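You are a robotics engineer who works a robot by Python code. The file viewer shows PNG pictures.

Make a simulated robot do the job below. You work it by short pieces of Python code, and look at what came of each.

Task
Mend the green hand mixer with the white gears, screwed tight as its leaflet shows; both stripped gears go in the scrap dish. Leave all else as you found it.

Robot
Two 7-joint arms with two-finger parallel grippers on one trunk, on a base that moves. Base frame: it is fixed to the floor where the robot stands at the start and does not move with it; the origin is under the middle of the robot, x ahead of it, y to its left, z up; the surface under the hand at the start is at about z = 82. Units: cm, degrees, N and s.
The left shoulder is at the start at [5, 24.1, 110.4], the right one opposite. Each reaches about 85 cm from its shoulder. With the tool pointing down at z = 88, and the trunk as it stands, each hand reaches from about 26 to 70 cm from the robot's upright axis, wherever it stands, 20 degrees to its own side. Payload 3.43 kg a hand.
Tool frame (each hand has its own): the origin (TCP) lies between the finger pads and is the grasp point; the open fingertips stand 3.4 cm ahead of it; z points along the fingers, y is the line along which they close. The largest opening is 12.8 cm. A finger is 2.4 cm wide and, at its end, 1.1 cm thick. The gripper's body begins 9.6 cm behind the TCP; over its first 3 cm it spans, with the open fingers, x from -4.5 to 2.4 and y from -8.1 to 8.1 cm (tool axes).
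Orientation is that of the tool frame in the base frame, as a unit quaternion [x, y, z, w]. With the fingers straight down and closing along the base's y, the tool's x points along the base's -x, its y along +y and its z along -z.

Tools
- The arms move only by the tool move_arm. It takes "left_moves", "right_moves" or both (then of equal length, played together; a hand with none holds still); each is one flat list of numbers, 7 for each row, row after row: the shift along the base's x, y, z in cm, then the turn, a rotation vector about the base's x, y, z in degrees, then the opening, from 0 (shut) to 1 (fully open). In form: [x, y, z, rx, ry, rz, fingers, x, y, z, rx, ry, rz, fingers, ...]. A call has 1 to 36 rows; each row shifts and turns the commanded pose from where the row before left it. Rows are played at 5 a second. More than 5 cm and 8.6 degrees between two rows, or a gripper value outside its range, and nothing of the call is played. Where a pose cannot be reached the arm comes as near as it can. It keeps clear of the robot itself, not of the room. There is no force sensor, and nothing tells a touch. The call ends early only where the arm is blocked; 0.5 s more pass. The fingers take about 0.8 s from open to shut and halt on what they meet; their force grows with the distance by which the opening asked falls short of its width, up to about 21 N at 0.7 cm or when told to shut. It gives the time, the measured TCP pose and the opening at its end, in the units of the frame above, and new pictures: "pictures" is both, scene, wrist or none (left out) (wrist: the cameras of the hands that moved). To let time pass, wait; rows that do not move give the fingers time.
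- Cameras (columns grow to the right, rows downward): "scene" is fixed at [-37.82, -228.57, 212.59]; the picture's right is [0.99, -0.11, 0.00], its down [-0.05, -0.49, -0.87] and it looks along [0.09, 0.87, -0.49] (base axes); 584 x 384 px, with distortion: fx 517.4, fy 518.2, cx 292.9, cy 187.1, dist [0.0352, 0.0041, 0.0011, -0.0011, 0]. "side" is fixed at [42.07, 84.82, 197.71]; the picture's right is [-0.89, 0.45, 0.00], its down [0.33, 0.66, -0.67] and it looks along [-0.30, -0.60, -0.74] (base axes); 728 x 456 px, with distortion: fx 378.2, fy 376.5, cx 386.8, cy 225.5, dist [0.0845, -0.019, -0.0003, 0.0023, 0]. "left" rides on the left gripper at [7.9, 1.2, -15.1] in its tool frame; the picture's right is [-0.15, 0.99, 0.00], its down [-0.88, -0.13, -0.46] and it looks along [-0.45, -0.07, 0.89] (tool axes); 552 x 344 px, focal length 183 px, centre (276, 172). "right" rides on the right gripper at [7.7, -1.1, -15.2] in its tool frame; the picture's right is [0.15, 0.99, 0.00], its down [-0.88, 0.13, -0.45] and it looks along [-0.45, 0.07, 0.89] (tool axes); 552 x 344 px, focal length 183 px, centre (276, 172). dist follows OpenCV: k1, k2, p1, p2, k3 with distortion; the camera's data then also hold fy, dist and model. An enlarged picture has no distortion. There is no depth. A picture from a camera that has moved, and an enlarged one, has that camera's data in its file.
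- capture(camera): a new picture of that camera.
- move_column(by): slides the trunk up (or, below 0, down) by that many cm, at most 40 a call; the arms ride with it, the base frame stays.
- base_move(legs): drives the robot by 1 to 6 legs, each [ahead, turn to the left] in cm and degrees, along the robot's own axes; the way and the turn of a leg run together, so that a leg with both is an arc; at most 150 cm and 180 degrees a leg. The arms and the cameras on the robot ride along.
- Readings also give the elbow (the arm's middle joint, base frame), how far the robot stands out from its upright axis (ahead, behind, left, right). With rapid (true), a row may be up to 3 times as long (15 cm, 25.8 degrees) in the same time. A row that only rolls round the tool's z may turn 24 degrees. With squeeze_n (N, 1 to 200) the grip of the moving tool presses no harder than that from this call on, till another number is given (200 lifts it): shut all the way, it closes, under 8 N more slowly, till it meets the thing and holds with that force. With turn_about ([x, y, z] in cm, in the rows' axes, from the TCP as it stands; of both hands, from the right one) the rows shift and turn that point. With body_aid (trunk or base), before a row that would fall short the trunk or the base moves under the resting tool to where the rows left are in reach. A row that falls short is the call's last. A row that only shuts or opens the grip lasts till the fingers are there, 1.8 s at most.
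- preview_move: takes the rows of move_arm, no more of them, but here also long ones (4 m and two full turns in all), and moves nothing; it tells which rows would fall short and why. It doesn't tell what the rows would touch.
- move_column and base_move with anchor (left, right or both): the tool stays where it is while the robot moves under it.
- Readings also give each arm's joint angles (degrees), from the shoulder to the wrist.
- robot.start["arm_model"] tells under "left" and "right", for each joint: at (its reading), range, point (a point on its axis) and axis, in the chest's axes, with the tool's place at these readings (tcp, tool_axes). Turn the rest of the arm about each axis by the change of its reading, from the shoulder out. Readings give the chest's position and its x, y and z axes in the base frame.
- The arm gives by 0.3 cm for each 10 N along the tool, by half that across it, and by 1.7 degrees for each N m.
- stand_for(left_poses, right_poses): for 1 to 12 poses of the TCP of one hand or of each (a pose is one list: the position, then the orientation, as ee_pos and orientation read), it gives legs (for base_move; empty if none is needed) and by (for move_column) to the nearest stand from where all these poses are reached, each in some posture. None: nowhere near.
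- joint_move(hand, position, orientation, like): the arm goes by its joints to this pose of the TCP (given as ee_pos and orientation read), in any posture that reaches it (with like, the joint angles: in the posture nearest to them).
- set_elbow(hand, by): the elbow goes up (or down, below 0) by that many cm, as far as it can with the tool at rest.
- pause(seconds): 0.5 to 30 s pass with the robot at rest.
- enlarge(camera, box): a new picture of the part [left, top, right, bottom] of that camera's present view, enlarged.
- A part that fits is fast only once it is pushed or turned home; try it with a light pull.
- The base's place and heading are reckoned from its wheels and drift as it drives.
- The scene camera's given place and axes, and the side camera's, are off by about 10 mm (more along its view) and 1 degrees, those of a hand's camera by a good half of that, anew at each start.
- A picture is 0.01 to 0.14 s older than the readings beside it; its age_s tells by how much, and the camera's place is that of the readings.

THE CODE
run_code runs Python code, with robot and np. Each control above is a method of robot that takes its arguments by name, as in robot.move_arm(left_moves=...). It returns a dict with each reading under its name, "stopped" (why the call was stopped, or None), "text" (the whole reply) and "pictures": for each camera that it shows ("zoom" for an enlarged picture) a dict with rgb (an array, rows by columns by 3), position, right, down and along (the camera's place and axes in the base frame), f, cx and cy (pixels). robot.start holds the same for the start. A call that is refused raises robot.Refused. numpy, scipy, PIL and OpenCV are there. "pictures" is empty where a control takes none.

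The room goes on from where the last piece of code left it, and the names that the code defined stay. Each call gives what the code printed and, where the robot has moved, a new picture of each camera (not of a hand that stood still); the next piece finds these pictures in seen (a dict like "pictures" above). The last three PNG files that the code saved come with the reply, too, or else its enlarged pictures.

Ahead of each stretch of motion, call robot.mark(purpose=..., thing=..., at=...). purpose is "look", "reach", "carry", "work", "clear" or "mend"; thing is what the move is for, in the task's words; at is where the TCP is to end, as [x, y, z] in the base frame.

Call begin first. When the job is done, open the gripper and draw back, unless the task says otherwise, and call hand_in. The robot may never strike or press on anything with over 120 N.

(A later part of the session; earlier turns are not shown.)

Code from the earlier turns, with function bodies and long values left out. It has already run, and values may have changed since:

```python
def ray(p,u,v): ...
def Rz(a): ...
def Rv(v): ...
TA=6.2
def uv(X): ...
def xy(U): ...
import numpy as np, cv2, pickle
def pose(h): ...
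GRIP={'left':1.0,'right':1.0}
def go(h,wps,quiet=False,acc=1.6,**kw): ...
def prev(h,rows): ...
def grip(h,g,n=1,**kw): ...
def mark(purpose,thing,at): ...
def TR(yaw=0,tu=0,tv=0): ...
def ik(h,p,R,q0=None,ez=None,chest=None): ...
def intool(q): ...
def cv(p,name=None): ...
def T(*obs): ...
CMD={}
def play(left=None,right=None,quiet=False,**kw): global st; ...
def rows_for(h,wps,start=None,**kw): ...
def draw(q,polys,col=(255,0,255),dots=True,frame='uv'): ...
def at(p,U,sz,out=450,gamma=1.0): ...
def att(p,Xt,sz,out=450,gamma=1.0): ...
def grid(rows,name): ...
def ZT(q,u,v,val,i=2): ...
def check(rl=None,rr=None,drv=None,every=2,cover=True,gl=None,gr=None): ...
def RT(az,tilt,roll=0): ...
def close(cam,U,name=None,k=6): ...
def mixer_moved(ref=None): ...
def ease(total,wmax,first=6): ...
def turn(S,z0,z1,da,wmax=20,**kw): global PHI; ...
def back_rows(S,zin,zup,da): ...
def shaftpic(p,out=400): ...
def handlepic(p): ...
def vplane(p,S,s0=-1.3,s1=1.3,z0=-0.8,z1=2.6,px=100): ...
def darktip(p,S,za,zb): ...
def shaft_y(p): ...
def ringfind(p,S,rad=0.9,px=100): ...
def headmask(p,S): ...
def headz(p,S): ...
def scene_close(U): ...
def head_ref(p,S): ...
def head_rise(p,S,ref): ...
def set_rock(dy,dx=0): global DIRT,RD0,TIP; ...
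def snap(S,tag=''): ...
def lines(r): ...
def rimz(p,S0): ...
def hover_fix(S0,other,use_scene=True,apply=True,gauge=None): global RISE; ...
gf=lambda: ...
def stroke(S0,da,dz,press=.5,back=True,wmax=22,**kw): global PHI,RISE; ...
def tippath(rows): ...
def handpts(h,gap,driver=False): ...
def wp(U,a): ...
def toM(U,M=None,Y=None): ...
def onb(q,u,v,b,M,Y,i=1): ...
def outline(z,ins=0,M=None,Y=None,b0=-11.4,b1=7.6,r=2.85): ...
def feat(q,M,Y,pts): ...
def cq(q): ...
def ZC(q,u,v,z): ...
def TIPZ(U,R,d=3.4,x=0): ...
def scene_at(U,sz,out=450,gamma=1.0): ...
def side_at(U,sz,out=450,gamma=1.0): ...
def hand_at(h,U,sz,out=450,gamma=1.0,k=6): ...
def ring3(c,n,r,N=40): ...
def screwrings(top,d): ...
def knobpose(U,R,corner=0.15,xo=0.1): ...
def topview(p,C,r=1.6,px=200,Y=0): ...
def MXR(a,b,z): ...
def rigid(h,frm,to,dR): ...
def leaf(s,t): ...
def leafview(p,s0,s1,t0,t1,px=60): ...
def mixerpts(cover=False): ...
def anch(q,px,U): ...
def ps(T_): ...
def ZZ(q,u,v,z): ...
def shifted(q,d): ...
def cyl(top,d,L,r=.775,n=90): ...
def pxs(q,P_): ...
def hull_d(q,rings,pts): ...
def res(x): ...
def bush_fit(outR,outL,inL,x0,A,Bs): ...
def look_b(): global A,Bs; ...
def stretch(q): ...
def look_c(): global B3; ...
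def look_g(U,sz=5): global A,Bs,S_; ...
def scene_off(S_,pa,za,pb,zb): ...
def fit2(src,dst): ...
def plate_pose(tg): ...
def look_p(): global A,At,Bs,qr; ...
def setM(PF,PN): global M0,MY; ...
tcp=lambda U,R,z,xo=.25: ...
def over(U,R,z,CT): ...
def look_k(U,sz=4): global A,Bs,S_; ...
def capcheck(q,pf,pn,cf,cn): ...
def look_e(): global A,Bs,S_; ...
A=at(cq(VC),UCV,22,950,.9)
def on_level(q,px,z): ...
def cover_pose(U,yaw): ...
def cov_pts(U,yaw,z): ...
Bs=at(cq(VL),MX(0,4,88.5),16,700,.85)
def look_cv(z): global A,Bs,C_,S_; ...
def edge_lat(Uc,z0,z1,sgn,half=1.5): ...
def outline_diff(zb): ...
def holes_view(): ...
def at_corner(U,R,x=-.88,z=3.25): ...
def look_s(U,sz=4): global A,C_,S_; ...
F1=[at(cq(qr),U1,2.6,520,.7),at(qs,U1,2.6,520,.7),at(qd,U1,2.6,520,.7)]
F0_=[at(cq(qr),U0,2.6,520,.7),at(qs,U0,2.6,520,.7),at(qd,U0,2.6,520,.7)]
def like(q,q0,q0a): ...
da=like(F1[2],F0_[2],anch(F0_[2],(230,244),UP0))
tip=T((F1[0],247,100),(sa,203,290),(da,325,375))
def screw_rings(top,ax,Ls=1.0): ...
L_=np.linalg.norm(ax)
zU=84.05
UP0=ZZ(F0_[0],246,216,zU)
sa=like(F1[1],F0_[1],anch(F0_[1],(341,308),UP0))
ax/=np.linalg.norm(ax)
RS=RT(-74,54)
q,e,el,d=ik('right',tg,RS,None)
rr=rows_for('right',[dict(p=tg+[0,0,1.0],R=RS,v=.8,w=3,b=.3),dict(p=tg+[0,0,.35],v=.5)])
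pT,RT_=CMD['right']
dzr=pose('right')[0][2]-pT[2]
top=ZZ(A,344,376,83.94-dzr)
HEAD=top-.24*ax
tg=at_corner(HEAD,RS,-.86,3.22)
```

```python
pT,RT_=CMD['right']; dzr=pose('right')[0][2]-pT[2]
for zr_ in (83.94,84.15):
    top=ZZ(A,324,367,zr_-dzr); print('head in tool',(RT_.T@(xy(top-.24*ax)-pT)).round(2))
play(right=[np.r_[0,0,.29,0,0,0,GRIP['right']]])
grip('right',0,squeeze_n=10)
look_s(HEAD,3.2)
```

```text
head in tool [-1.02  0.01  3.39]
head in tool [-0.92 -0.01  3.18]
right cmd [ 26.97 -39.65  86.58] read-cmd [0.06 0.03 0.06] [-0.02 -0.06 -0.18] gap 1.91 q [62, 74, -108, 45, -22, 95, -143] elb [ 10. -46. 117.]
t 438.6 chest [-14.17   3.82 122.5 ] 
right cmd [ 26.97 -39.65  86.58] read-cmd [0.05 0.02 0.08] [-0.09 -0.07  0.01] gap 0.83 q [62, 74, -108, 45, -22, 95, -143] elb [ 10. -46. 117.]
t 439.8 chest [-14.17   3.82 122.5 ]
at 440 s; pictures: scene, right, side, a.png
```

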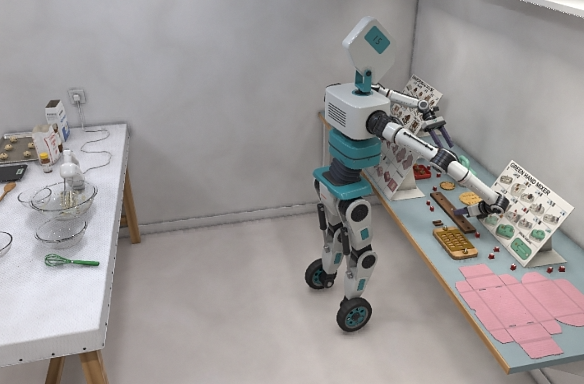

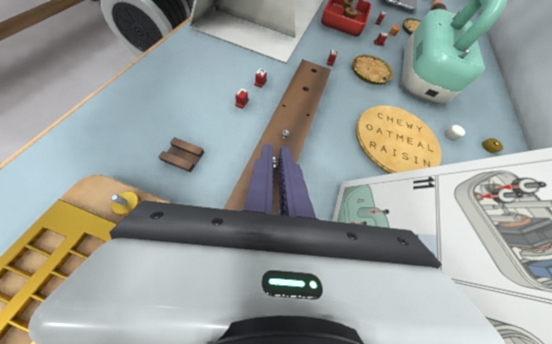

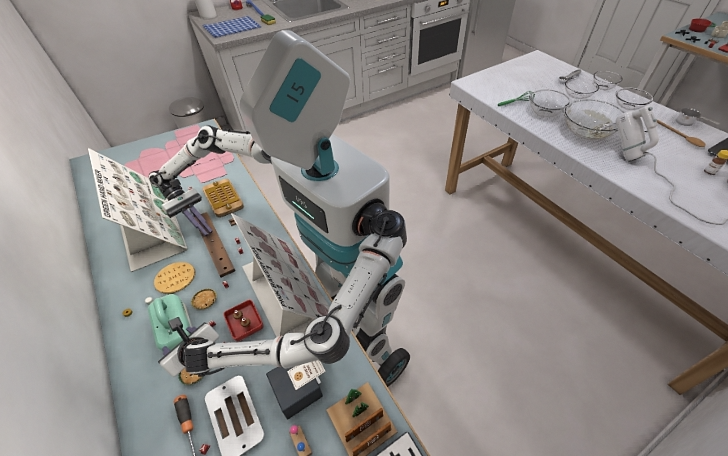

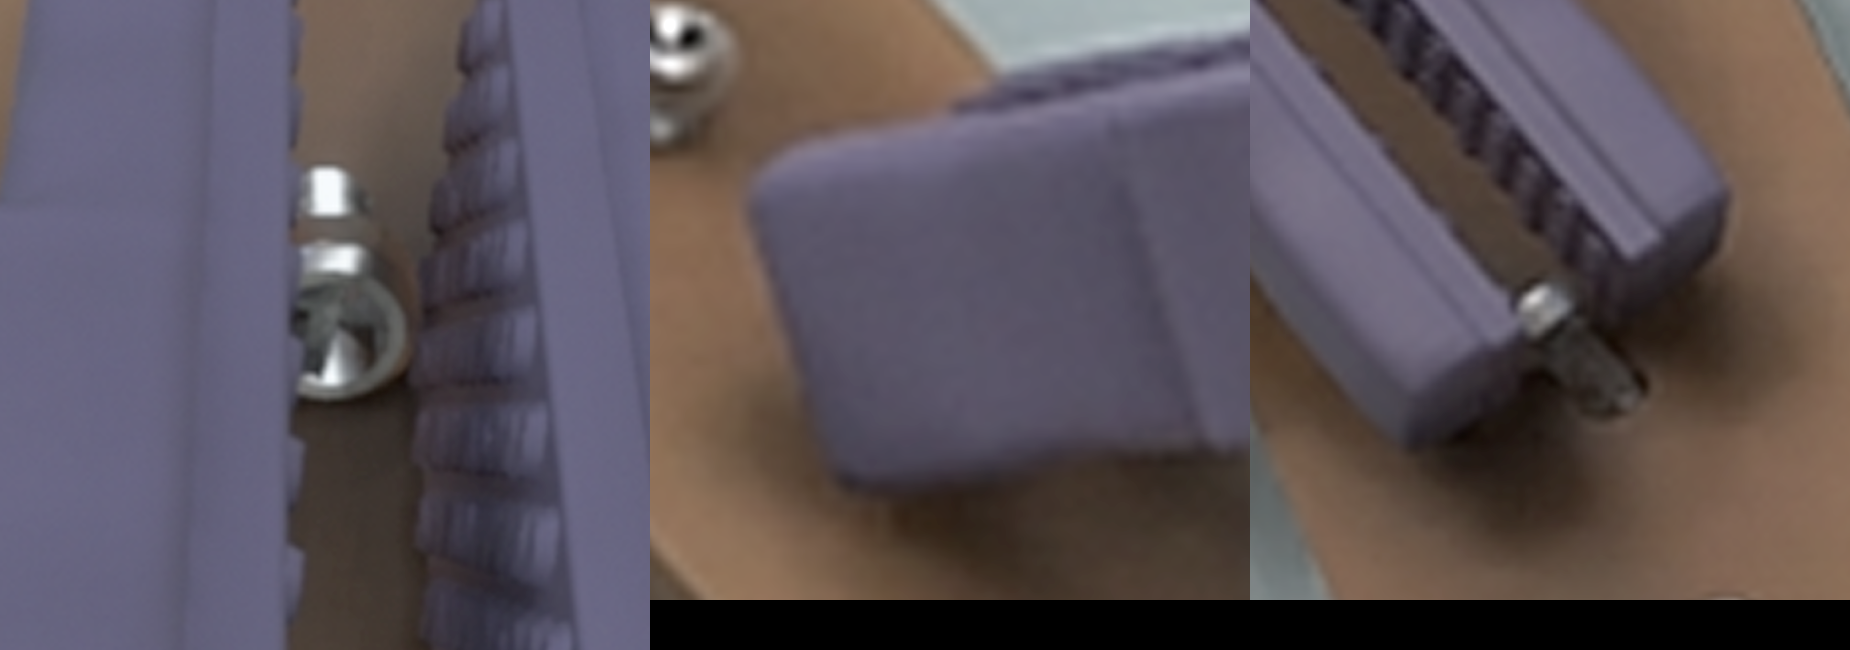

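```python
mark('carry','first screw into the near hole of the cover',xy([43,-2.5,92.9]))
p0=uv(CMD['right'][0])
go('right',[dict(p=xy(p0+.3*ax+[0,0,.35]),v=.3,b=.15),dict(p=xy(p0+.3*ax+[0,0,2.0]),v=.9)])
pT,RT_=CMD['right']; Uh=uv(pT+RT_@np.array([-.9,0,3.6]))
qr=close('right',Uh,None,6); At=att(qr,[-.9,0,3.5],2.6,560,.7); S_=scene_at(Uh,4,560,.8); C_=side_at(Uh,4,560,.8)
grid([[At,S_,C_]],'/workdir/a.png')
```

```text
right cmd [ 27.07 -39.89  88.72] read-cmd [-0.1  -0.08 -0.04] [-0.09  0.01 -0.13] gap 0.83 q [65, 77, -107, 48, -25, 96, -140] elb [  9. -46. 119.]
t 441.0 chest [-14.17   3.82 122.5 ]
at 441 s; pictures: scene, right, side, a.png
```

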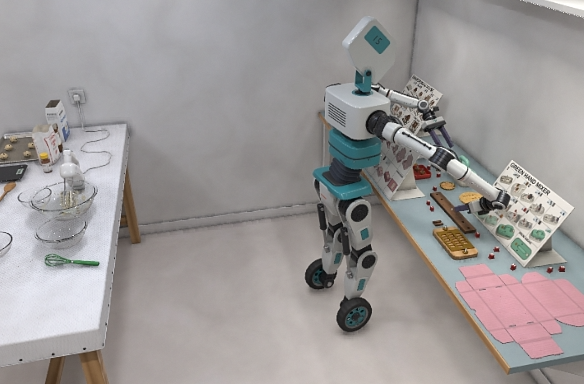

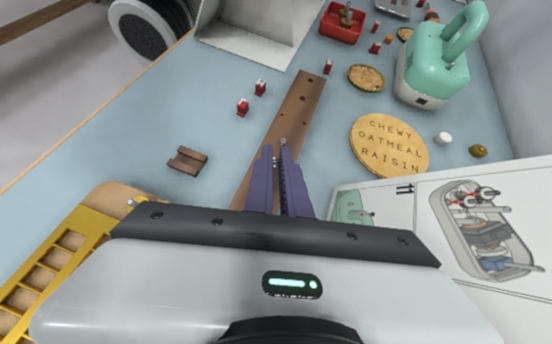

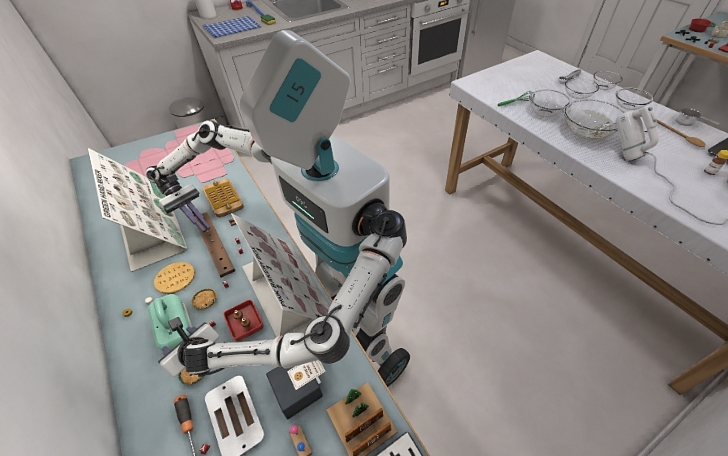

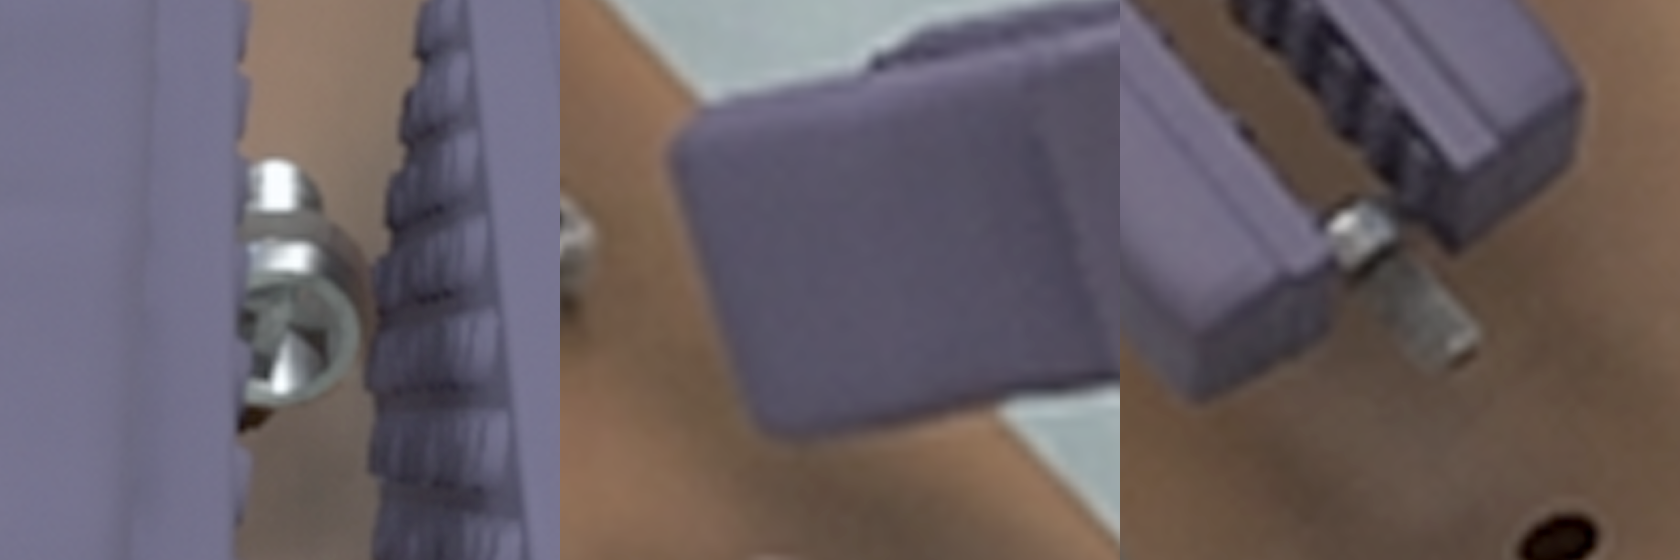

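```python
Ac=dict(intool(At)); Ac.update(position=pT+RT_@Ac['position'],right=RT_@Ac['right'],down=RT_@Ac['down'],along=RT_@Ac['along'],cal=True)
toT=lambda U: RT_.T@(xy(U)-pT)
fT=lambda X: uv(pT+RT_@np.array(X,float))
Ca=anch(C_,(274,292),fT([-1.15,0,3.4]))
tipT=T((Ac,276,195),(Ca,340,347)); headT=T((Ac,279,308),(Ca,240,235)); print(toT(tipT[0]),tipT[1],toT(headT[0]),headT[1])
# by the known length and the hand camera alone
for zt_ in (2.9,3.05,3.2):
    t0=ZT(At,281,339,zt_); o,d=ray(intool(At),276,195); b=d@(o-t0); s=-b+np.sqrt(b*b-((o-t0)@(o-t0)-1.25**2)); t1=o+s*d; a_=(t1-t0)/1.25
    print(zt_,t0.round(2),t1.round(2),'lean',np.degrees(np.arctan2(a_[0],a_[2])).round(1),np.degrees(np.arctan2(a_[1],a_[2])).round(1))
cor=[fT([x,y,3.4]) for x in (-1.15,1.15) for y in (-.42,.42)]
grid([[draw(Ca,[np.array(cor)]+[np.array([tipT[0]])])]],'/workdir/a.png')
```

```text
[-0.72 -0.04  4.06] [0.008, 0.008] [-0.81 -0.02  2.99] [0.005, 0.005]
2.9 [-0.92  0.    2.9 ] [-0.75 -0.04  4.14] lean 7.7 -2.0
3.05 [-0.99  0.02  3.05] [-0.82 -0.03  4.29] lean 8.0 -2.1
3.2 [-1.06  0.03  3.2 ] [-0.88 -0.02  4.44] lean 8.3 -2.1
at 441 s; pictures: a.png
```

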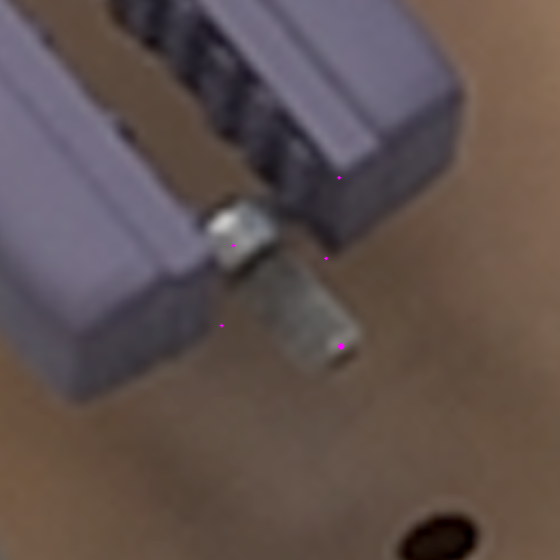

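```python
STIP=np.array([-.74,-.03,4.1]); SAX=np.array([np.sin(np.radians(7)),-.01,np.cos(np.radians(7))]); SAX/=np.linalg.norm(SAX)
def upright(R0,a): 
    c=np.cross(R0@a,[0,0,-1]); return Rv(np.degrees(np.arcsin(np.linalg.norm(c)))*c/max(1e-9,np.linalg.norm(c)))@R0
RN=upright(TR(-1),SAX)
HN=np.array([43.65,-2.5,88.9]); HF=np.array([49.42,-2.62,88.9])
tip_at=lambda U,R: xy(U)-R@STIP
p0=uv(CMD['right'][0])
wps=[dict(p=xy([28,-35,94]),R=RT(-88,42),v=3.5,b=2.5),dict(p=xy([35,-14,96.5]),R=upright(TR(-25,0,8),SAX),b=4),dict(p=tip_at(HN+[-2.0,-.6,2.6],RN),R=RN,b=1.2),dict(p=tip_at(HN+[0,0,1.1],RN),v=1.2)]
rr=rows_for('right',wps); q=check(None,rr,every=1,gr=.85); prev('right',rr); print(np.round(q['right']))
```

```text
0 L [43. 11. 96.] R [ 27. -39.  89.] L-R 42.5 leaflets 10.3 5.6 mixer 5.6 25.7 q7 124 -135
1 L [43. 11. 96.] R [ 27. -38.  91.] L-R 42.9 leaflets 10.3 6.9 mixer 5.6 24.3 q7 124 -125
2 L [43. 11. 96.] R [ 28. -36.  93.] L-R 40.7 leaflets 10.3 8.7 mixer 5.6 22.5 q7 124 -111
3 L [43. 11. 96.] R [ 28. -34.  94.] L-R 38.6 leaflets 10.3 9.1 mixer 5.6 20.7 q7 124 -104
4 L [43. 11. 96.] R [ 29. -32.  94.] L-R 36.5 leaflets 10.3 8.8 mixer 5.6 18.8 q7 124 -102
5 L [43. 11. 96.] R [ 30. -29.  95.] L-R 34.5 leaflets 10.3 8.7 mixer 5.6 17.0 q7 124 -99
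6 L [43. 11. 96.] R [ 31. -27.  95.] L-R 32.4 leaflets 10.3 9.7 mixer 5.6 15.3 q7 124 -97
7 L [43. 11. 96.] R [ 31. -25.  95.] L-R 30.4 leaflets 10.3 10.5 mixer 5.6 13.7 q7 124 -94
8 L [43. 11. 96.] R [ 32. -23.  95.] L-R 28.4 leaflets 10.3 8.6 mixer 5.6 12.0 q7 124 -92
9 L [43. 11. 96.] R [ 33. -21.  96.] L-R 26.1 leaflets 10.3 7.2 mixer 5.6 10.2 q7 124 -90
10 L [43. 11. 96.] R [ 33. -19.  96.] L-R 23.5 leaflets 10.3 6.3 mixer 5.6 8.6 q7 124 -89
11 L [43. 11. 96.] R [ 34. -17.  96.] L-R 21.0 leaflets 10.3 5.9 mixer 5.6 7.3 q7 124 -88
12 L [43. 11. 96.] R [ 35. -15.  96.] L-R 18.7 leaflets 10.3 5.7 mixer 5.6 6.4 q7 124 -89
13 L [43. 11. 96.] R [ 36. -12.  96.] L-R 16.1 leaflets 10.3 6.4 mixer 5.6 5.5 q7 124 -92
14 L [43. 11. 96.] R [38. -8. 96.] L-R 13.0 leaflets 10.3 8.0 mixer 5.6 4.4 q7 124 -99
15 L [43. 11. 96.] R [39. -5. 96.] L-R 9.5 leaflets 10.3 9.8 mixer 5.6 3.6 q7 124 -106
16 L [43. 11. 96.] R [41. -3. 95.] L-R 7.6 leaflets 10.3 11.1 mixer 5.6 3.0 q7 124 -110
17 L [43. 11. 96.] R [42. -3. 95.] L-R 7.2 leaflets 10.3 11.0 mixer 5.6 2.2 q7 124 -112
18 L [43. 11. 96.] R [42. -2. 94.] L-R 7.0 leaflets 10.3 10.6 mixer 5.6 1.4 q7 124 -113
every row is in reach
[  86.   35.  -93.   88. -100.   81. -113.]
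at 441 s; pictures: scene, side
```

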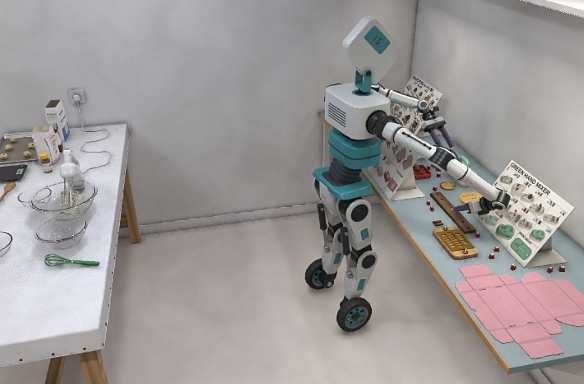

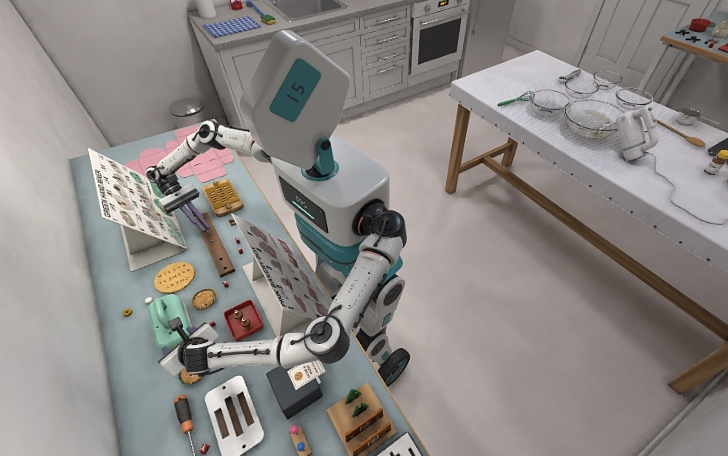

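```python
play(right=rr)
def look_h(U,sz=3.2):
    global A,S_,Bs,C_
    A=at(cq(close('right',U,None,6)),U+[0,0,.4],sz,520,.8); Bs=at(cq(close('left',U,None,6)),U+[0,0,.6],sz+.8,480,.8); S_=scene_at(U+[0,0,.5],sz+.8,480,.8); C_=side_at(U+[0,0,.5],sz+.8,480,.8)
    grid([[A,Bs,S_,C_]],'/workdir/a.png')
look_h(HN)
```

```text
right cmd [42.42 -2.49 93.98] read-cmd [ 0.16  0.02 -0.08] [ 0.13 -0.27 -0.14] gap 0.83 q [85, 35, -93, 87, -100, 80, -113] elb [ 25. -29. 121.]
t 445.2 chest [-14.11   3.77 123.17]
at 445 s; pictures: scene, right, side, a.png
```

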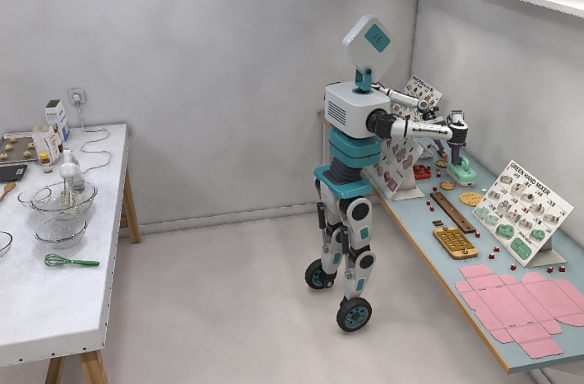

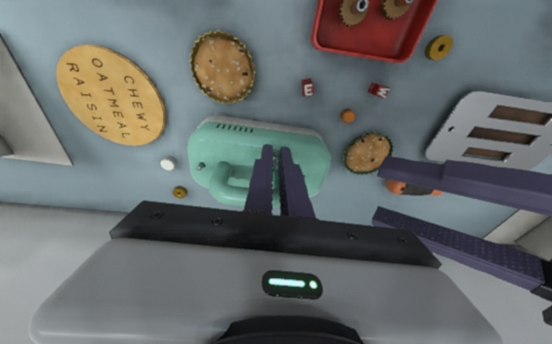

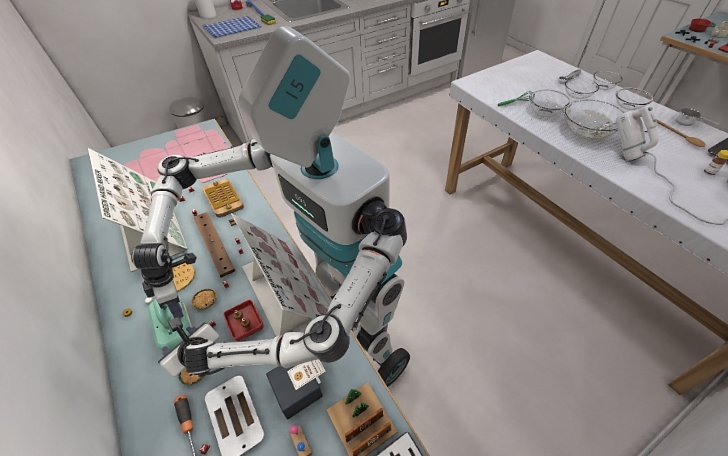

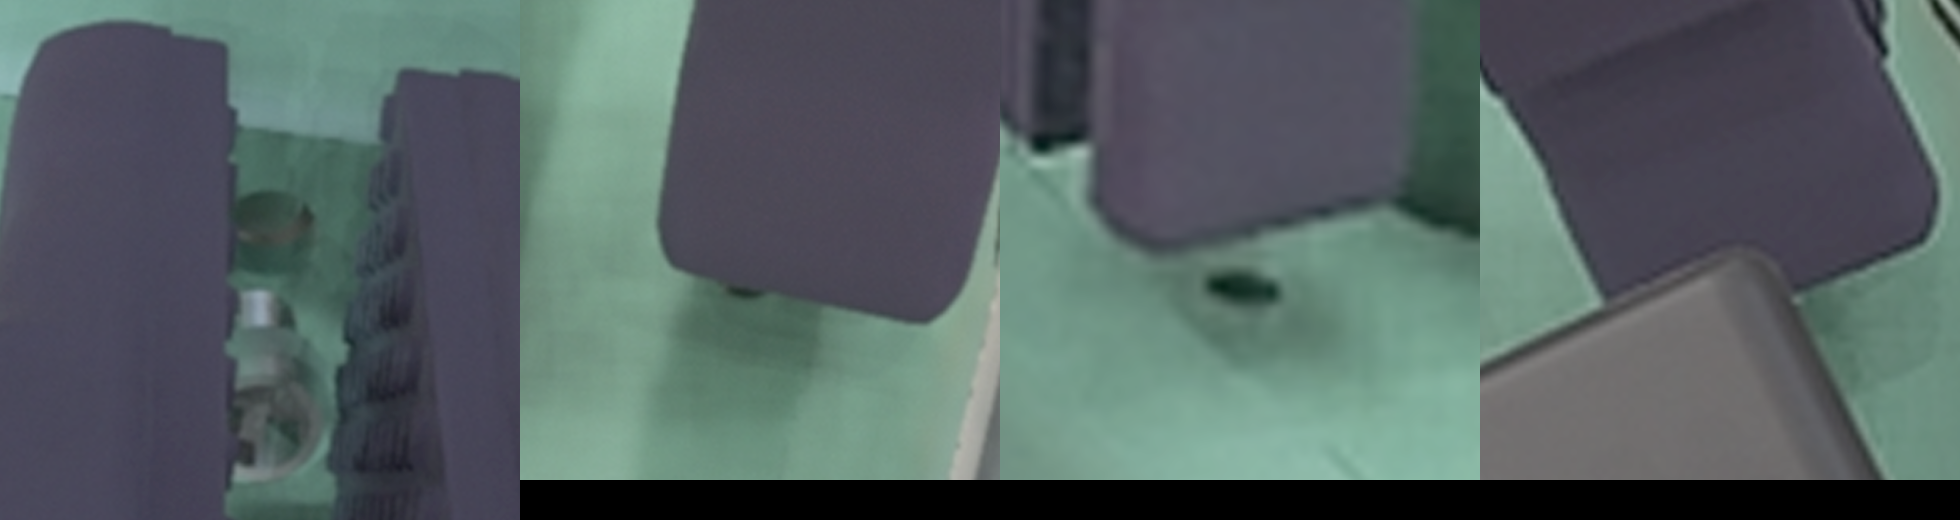

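```python
pT,RT_=CMD['right']; fT=lambda X: uv(pT+RT_@np.array(X,float))
dzr=pose('right')[0][2]-pT[2]
for zc_,zt_ in ((88.85,4.1),(88.85,4.37)):
    h=ZZ(A,272,232,zc_-dzr); o,d=ray(cv(A),260,318); s=(zt_-(o-pT)@RT_[:,2])/(d@RT_[:,2]); t_=uv(o+s*d); print(zc_,zt_,'hole',h.round(2),'tip',t_.round(2),'d',(h-t_).round(2))
# fingertips' height from the fixed and the left camera, tied to the hole
h=ZZ(A,272,232,88.85-dzr)
def on_v(q,px,v0):
    o,d=ray(cv(q),*px); o=uv(o); d=Rz(-TA)@d; return o+d*(v0-o[1])/d[1]
Sa=anch(S_,(243,288),h); La=anch(Bs,(226,272),h); vt=fT([0,0,3.4])[1]
for th in (1.35,1.5):
    print(th,'scene',[on_v(Sa,p_,vt-th).round(2) for p_ in ((170,245),(385,203))],'left',[on_v(La,p_,vt+th).round(2) for p_ in ((160,270),(400,321))])
print('model',[fT([x,0,3.4]).round(2) for x in (1,-1)])
```

```text
88.85 4.1 hole [43.65 -2.43 88.93] tip [43.65 -2.5  90.  ] d [-0.    0.07 -1.07]
88.85 4.37 hole [43.65 -2.43 88.93] tip [43.8  -2.48 89.75] d [-0.15  0.05 -0.82]
1.35 scene [array([42.05, -3.81, 90.19]), array([43.96, -3.81, 90.37])] left [array([43.92, -1.11, 90.36]), array([41.99, -1.11, 90.1 ])]
1.5 scene [array([41.96, -3.96, 90.28]), array([43.87, -3.96, 90.46])] left [array([43.88, -0.96, 90.53]), array([41.97, -0.96, 90.27])]
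model [array([41.84, -2.44, 90.48]), array([43.82, -2.48, 90.73])]
at 445 s; pictures: none, as the robot has not moved
```

```python
p0=uv(CMD['right'][0]); go('right',[dict(p=xy(p0+[-.12,.05,-.68]),v=.35)])
def tip_off(pxh,pxt,zt_=4.32):
    pT,RT_=CMD['right']; dzr=pose('right')[0][2]-pT[2]
    h=ZZ(A,*pxh,88.85-dzr); o,d=ray(cv(A),*pxt); s=(zt_-(o-pT)@RT_[:,2])/(d@RT_[:,2]); t_=uv(o+s*d); print('hole',h.round(2),'tip',t_.round(2),'d',(h-t_).round(2)); return h-t_
def look_h1(U,sz=2.0):
    global A,S_
    A=at(cq(close('right',U,None,6)),U+[0,0,.3],sz,700,.6); S_=scene_at(U+[0,0,.5],4,500,.8); grid([[stretch(A),S_]],'/workdir/a.png')
look_h1(HN)
```

```text
right cmd [42.3  -2.44 93.3 ] read-cmd [ 0.22  0.13 -0.08] [ 0.25 -0.39 -0.25] gap 0.83 q [84, 35, -94, 87, -101, 79, -113] elb [ 25. -29. 120.]
t 446.5 chest [-14.11   3.75 123.17]
at 447 s; pictures: scene, right, side, a.png
```

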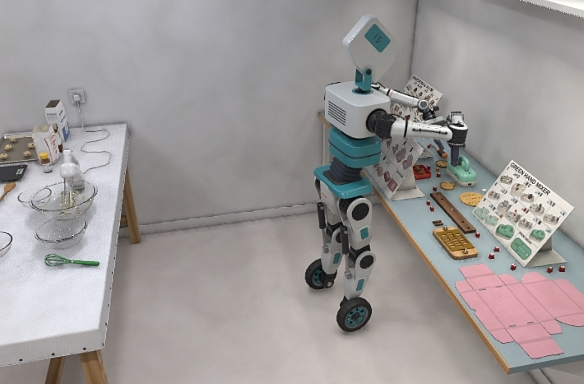

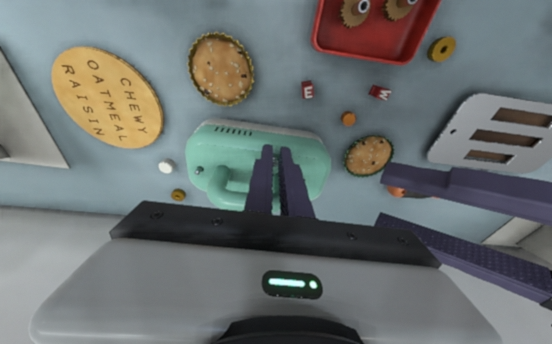

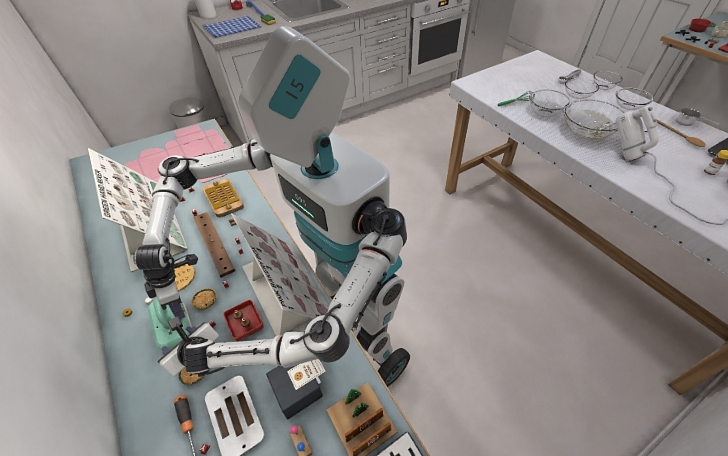

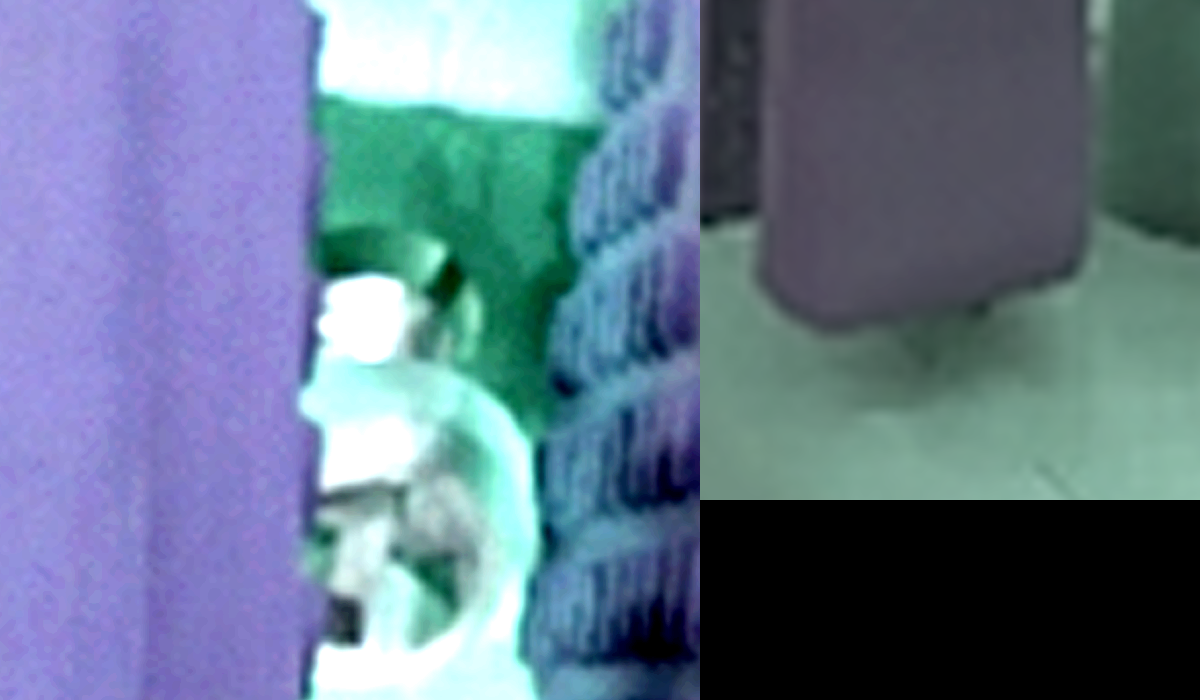

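```python
d=tip_off((379,315),(372,340))
play(right=[np.r_[Rz(TA)@np.array(x),0,0,0,0] for x in ([d[0],d[1],-.15],[0,0,-.2],[0,0,-.17])])
A=at(cq(close('right',HN,None,6)),HN+[0,0,.3],2.4,700,.6); S_=scene_at(HN+[0,0,.5],5,500,.8); Bs=at(cq(close('left',HN,None,6)),HN+[0,0,.6],5,500,.8); grid([[A,S_,Bs]],'/workdir/a.png')
```

```text
hole [43.68 -2.41 88.93] tip [43.66 -2.44 89.11] d [ 0.02  0.02 -0.18]
right cmd [42.32 -2.42 92.78] read-cmd [0.11 0.09 0.  ] [ 0.13 -0.27 -0.14] gap 0.83 q [84, 34, -94, 87, -101, 79, -113] elb [ 25. -29. 120.]
t 447.6 chest [-14.11   3.75 123.17]
at 448 s; pictures: scene, right, side, a.png
```

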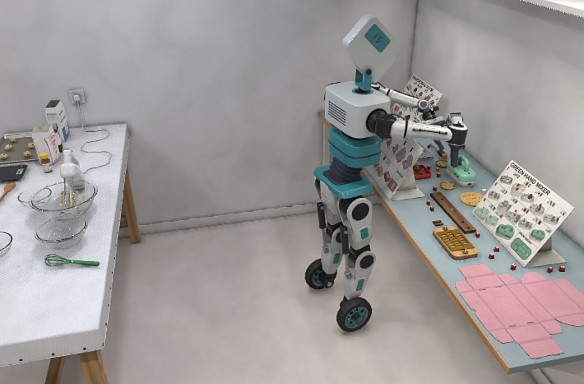

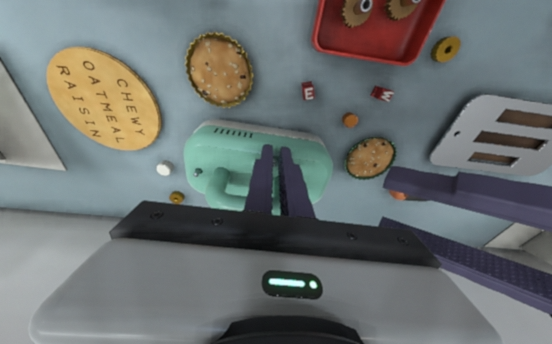

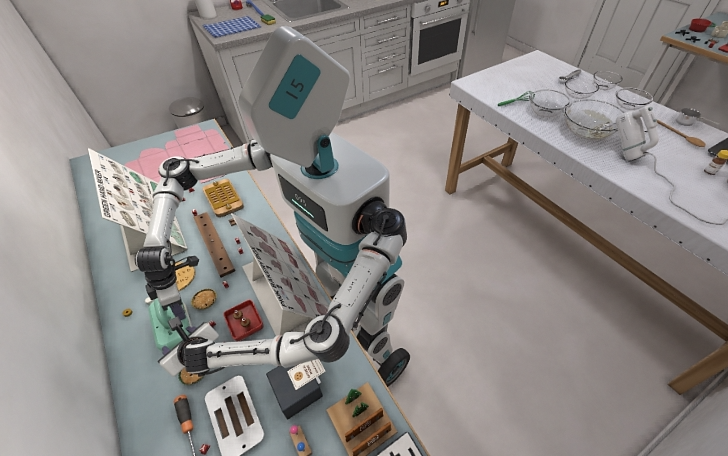

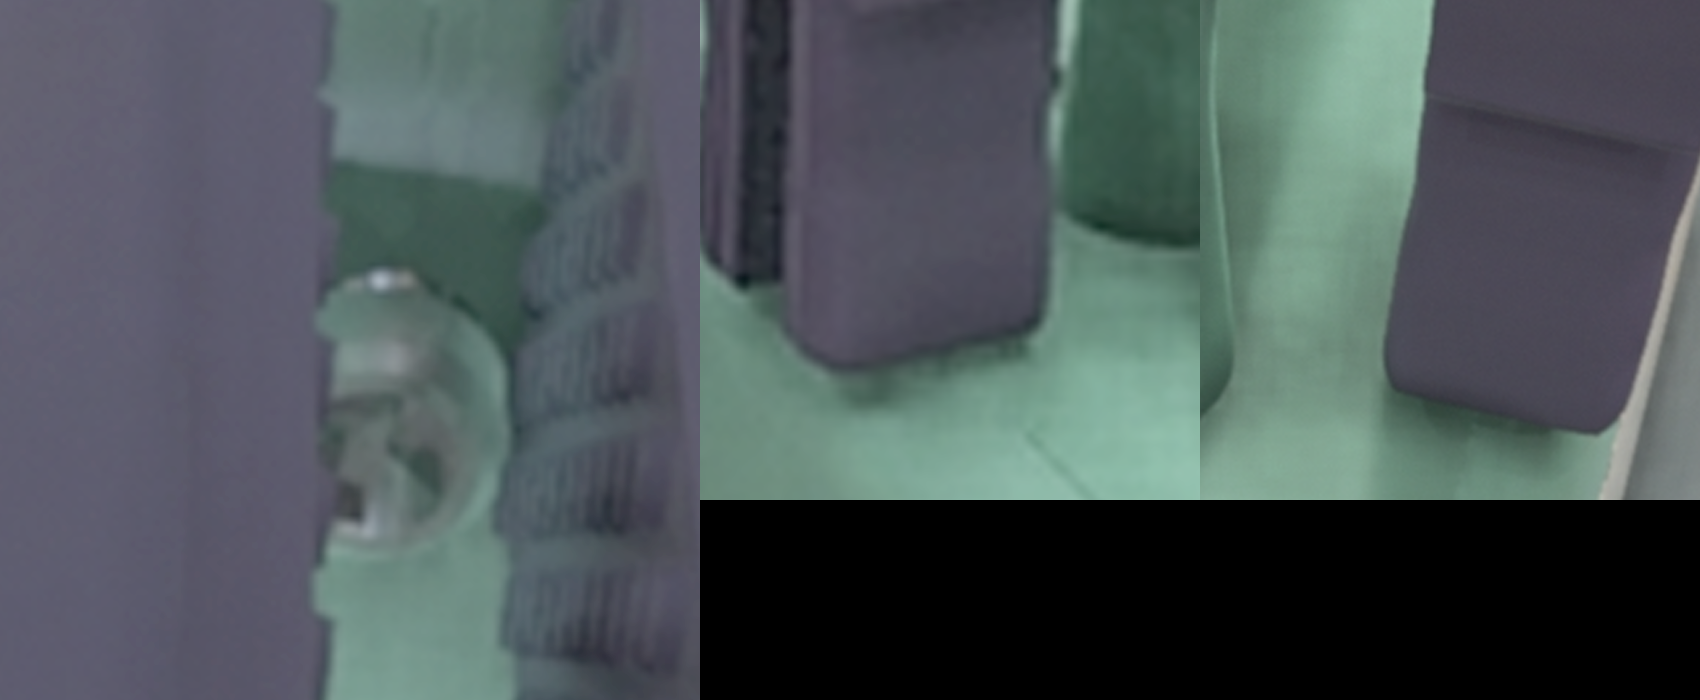

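```python
import inspect
import glob,os
fs=sorted(glob.glob('/workdir/lib*.py'),key=lambda s:int(''.join(c for c in os.path.basename(s) if c.isdigit()) or 0))
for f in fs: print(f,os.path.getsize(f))
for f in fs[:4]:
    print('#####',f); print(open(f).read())
```

```text
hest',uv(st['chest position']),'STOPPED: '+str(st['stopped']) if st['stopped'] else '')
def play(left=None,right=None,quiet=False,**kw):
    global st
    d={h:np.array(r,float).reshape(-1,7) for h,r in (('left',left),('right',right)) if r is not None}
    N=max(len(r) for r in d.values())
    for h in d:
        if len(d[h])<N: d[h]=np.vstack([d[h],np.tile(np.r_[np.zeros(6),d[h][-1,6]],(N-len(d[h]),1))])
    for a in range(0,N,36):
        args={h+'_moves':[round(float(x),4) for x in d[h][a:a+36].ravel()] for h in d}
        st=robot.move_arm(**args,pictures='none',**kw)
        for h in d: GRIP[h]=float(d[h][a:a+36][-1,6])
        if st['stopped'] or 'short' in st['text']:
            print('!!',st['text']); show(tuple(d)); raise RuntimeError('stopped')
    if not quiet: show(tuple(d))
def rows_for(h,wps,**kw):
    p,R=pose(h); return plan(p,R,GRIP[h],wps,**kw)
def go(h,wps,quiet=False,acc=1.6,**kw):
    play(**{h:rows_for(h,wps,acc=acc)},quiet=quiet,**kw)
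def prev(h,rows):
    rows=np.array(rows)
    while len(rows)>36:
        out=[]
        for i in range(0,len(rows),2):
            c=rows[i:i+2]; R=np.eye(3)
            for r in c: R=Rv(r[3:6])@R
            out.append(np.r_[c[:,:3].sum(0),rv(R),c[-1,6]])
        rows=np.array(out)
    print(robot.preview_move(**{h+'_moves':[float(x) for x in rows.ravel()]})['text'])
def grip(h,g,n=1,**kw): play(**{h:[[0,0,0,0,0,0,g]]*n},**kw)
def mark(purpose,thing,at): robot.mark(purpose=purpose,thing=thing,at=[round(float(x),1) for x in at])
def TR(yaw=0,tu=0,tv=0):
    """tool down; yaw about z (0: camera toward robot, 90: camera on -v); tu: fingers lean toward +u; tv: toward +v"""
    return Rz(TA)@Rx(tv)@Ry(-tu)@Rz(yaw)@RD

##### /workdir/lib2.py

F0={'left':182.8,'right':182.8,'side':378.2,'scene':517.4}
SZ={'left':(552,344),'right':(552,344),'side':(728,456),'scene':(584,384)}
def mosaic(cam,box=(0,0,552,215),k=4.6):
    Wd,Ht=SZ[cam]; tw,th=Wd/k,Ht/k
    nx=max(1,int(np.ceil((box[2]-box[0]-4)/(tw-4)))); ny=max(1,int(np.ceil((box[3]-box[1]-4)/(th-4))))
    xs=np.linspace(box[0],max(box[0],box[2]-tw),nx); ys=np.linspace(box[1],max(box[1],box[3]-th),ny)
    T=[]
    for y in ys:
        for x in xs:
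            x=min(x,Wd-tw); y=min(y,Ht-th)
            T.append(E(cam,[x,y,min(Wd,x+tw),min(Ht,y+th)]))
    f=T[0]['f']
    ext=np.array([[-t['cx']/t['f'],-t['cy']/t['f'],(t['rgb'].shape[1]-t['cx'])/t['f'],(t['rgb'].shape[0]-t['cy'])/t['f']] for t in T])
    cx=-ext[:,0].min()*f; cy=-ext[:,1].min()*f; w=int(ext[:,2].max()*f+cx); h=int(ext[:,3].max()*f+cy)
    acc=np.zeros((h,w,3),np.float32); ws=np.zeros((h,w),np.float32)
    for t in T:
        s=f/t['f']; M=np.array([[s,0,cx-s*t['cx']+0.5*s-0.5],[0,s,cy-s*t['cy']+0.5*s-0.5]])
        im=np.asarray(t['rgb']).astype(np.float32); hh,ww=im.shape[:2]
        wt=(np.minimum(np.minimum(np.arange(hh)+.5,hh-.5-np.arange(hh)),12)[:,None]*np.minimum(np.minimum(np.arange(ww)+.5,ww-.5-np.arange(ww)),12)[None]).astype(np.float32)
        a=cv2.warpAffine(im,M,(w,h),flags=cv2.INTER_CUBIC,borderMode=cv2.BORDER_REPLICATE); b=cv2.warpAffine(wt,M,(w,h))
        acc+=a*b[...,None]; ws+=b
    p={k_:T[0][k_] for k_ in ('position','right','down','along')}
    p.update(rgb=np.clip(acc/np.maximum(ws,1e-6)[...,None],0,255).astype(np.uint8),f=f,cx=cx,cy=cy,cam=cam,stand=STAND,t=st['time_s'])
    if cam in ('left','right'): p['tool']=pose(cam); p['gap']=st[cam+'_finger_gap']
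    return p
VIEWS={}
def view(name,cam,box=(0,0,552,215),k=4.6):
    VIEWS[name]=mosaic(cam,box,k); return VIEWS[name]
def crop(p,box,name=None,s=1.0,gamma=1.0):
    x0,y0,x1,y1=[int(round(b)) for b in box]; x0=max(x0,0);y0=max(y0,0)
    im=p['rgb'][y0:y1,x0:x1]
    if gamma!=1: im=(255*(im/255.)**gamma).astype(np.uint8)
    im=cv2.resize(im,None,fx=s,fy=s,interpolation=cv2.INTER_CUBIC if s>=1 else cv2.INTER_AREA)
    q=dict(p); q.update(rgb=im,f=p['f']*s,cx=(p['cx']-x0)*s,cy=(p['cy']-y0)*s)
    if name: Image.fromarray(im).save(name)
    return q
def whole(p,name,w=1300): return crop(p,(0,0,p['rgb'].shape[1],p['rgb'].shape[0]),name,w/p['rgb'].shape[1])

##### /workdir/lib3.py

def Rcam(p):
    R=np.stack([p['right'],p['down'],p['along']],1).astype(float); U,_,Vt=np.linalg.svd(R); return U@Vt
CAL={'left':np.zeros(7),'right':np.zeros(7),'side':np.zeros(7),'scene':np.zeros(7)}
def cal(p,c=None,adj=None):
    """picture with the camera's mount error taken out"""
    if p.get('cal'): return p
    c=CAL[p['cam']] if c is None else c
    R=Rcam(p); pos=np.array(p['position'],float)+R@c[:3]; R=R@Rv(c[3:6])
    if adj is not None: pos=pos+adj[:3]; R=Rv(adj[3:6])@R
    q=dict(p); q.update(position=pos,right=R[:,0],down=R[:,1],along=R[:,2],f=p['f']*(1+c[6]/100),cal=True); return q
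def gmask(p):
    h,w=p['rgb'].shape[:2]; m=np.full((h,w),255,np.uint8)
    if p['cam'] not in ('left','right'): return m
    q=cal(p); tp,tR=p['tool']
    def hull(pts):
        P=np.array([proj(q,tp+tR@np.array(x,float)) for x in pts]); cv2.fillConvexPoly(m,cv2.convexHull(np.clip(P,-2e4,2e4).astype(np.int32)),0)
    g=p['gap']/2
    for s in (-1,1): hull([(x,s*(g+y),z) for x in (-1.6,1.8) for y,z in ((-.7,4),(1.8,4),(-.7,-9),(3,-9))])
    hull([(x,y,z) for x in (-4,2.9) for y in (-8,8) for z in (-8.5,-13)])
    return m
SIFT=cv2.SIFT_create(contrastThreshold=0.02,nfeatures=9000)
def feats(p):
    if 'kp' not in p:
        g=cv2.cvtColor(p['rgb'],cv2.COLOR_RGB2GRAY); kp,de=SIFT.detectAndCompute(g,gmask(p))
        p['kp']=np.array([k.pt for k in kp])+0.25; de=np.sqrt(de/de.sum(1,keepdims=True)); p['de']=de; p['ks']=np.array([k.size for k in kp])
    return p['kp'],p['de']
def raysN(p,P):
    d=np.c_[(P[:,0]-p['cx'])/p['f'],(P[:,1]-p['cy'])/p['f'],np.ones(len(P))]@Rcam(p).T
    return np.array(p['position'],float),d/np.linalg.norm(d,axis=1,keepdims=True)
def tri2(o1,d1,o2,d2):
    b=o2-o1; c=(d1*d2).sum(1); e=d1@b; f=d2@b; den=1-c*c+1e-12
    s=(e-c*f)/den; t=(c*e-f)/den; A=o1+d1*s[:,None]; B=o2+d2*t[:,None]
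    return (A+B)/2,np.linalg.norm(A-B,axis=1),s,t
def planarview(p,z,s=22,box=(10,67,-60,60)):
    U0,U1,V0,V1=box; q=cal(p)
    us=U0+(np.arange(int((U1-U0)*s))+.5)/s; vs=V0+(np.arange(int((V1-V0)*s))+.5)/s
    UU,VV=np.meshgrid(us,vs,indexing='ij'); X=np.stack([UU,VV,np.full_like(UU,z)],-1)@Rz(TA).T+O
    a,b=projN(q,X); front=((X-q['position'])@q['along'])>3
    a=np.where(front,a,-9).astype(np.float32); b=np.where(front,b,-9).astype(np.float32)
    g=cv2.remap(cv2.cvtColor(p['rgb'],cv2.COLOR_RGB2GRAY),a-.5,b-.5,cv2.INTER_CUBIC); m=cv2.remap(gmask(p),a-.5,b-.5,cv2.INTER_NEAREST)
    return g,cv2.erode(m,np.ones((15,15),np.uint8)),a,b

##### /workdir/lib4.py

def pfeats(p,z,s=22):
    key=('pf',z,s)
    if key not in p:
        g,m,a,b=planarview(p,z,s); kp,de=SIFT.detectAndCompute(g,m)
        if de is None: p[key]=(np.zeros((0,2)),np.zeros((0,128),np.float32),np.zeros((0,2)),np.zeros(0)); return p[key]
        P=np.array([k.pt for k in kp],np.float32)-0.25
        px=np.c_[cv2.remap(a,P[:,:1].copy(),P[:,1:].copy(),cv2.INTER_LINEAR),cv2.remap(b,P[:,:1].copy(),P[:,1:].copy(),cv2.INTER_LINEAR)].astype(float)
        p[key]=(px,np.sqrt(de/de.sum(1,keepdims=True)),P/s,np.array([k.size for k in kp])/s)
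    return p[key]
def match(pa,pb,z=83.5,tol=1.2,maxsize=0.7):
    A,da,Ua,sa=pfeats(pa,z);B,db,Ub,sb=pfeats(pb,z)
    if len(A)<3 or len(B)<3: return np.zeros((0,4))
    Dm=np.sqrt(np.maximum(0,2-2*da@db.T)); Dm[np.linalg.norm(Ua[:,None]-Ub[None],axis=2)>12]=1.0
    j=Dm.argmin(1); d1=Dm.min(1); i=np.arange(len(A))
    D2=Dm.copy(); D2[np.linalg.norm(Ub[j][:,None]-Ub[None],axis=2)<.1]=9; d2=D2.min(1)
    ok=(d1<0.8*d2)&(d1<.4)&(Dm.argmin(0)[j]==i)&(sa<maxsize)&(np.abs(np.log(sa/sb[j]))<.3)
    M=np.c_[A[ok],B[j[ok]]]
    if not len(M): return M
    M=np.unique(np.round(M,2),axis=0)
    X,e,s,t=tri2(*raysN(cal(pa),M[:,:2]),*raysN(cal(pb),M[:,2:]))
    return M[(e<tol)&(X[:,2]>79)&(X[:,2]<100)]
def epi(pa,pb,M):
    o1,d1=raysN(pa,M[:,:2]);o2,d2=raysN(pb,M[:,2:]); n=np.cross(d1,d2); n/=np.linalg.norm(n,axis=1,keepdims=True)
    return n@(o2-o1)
at 448 s; pictures: none, as the robot has not moved
```

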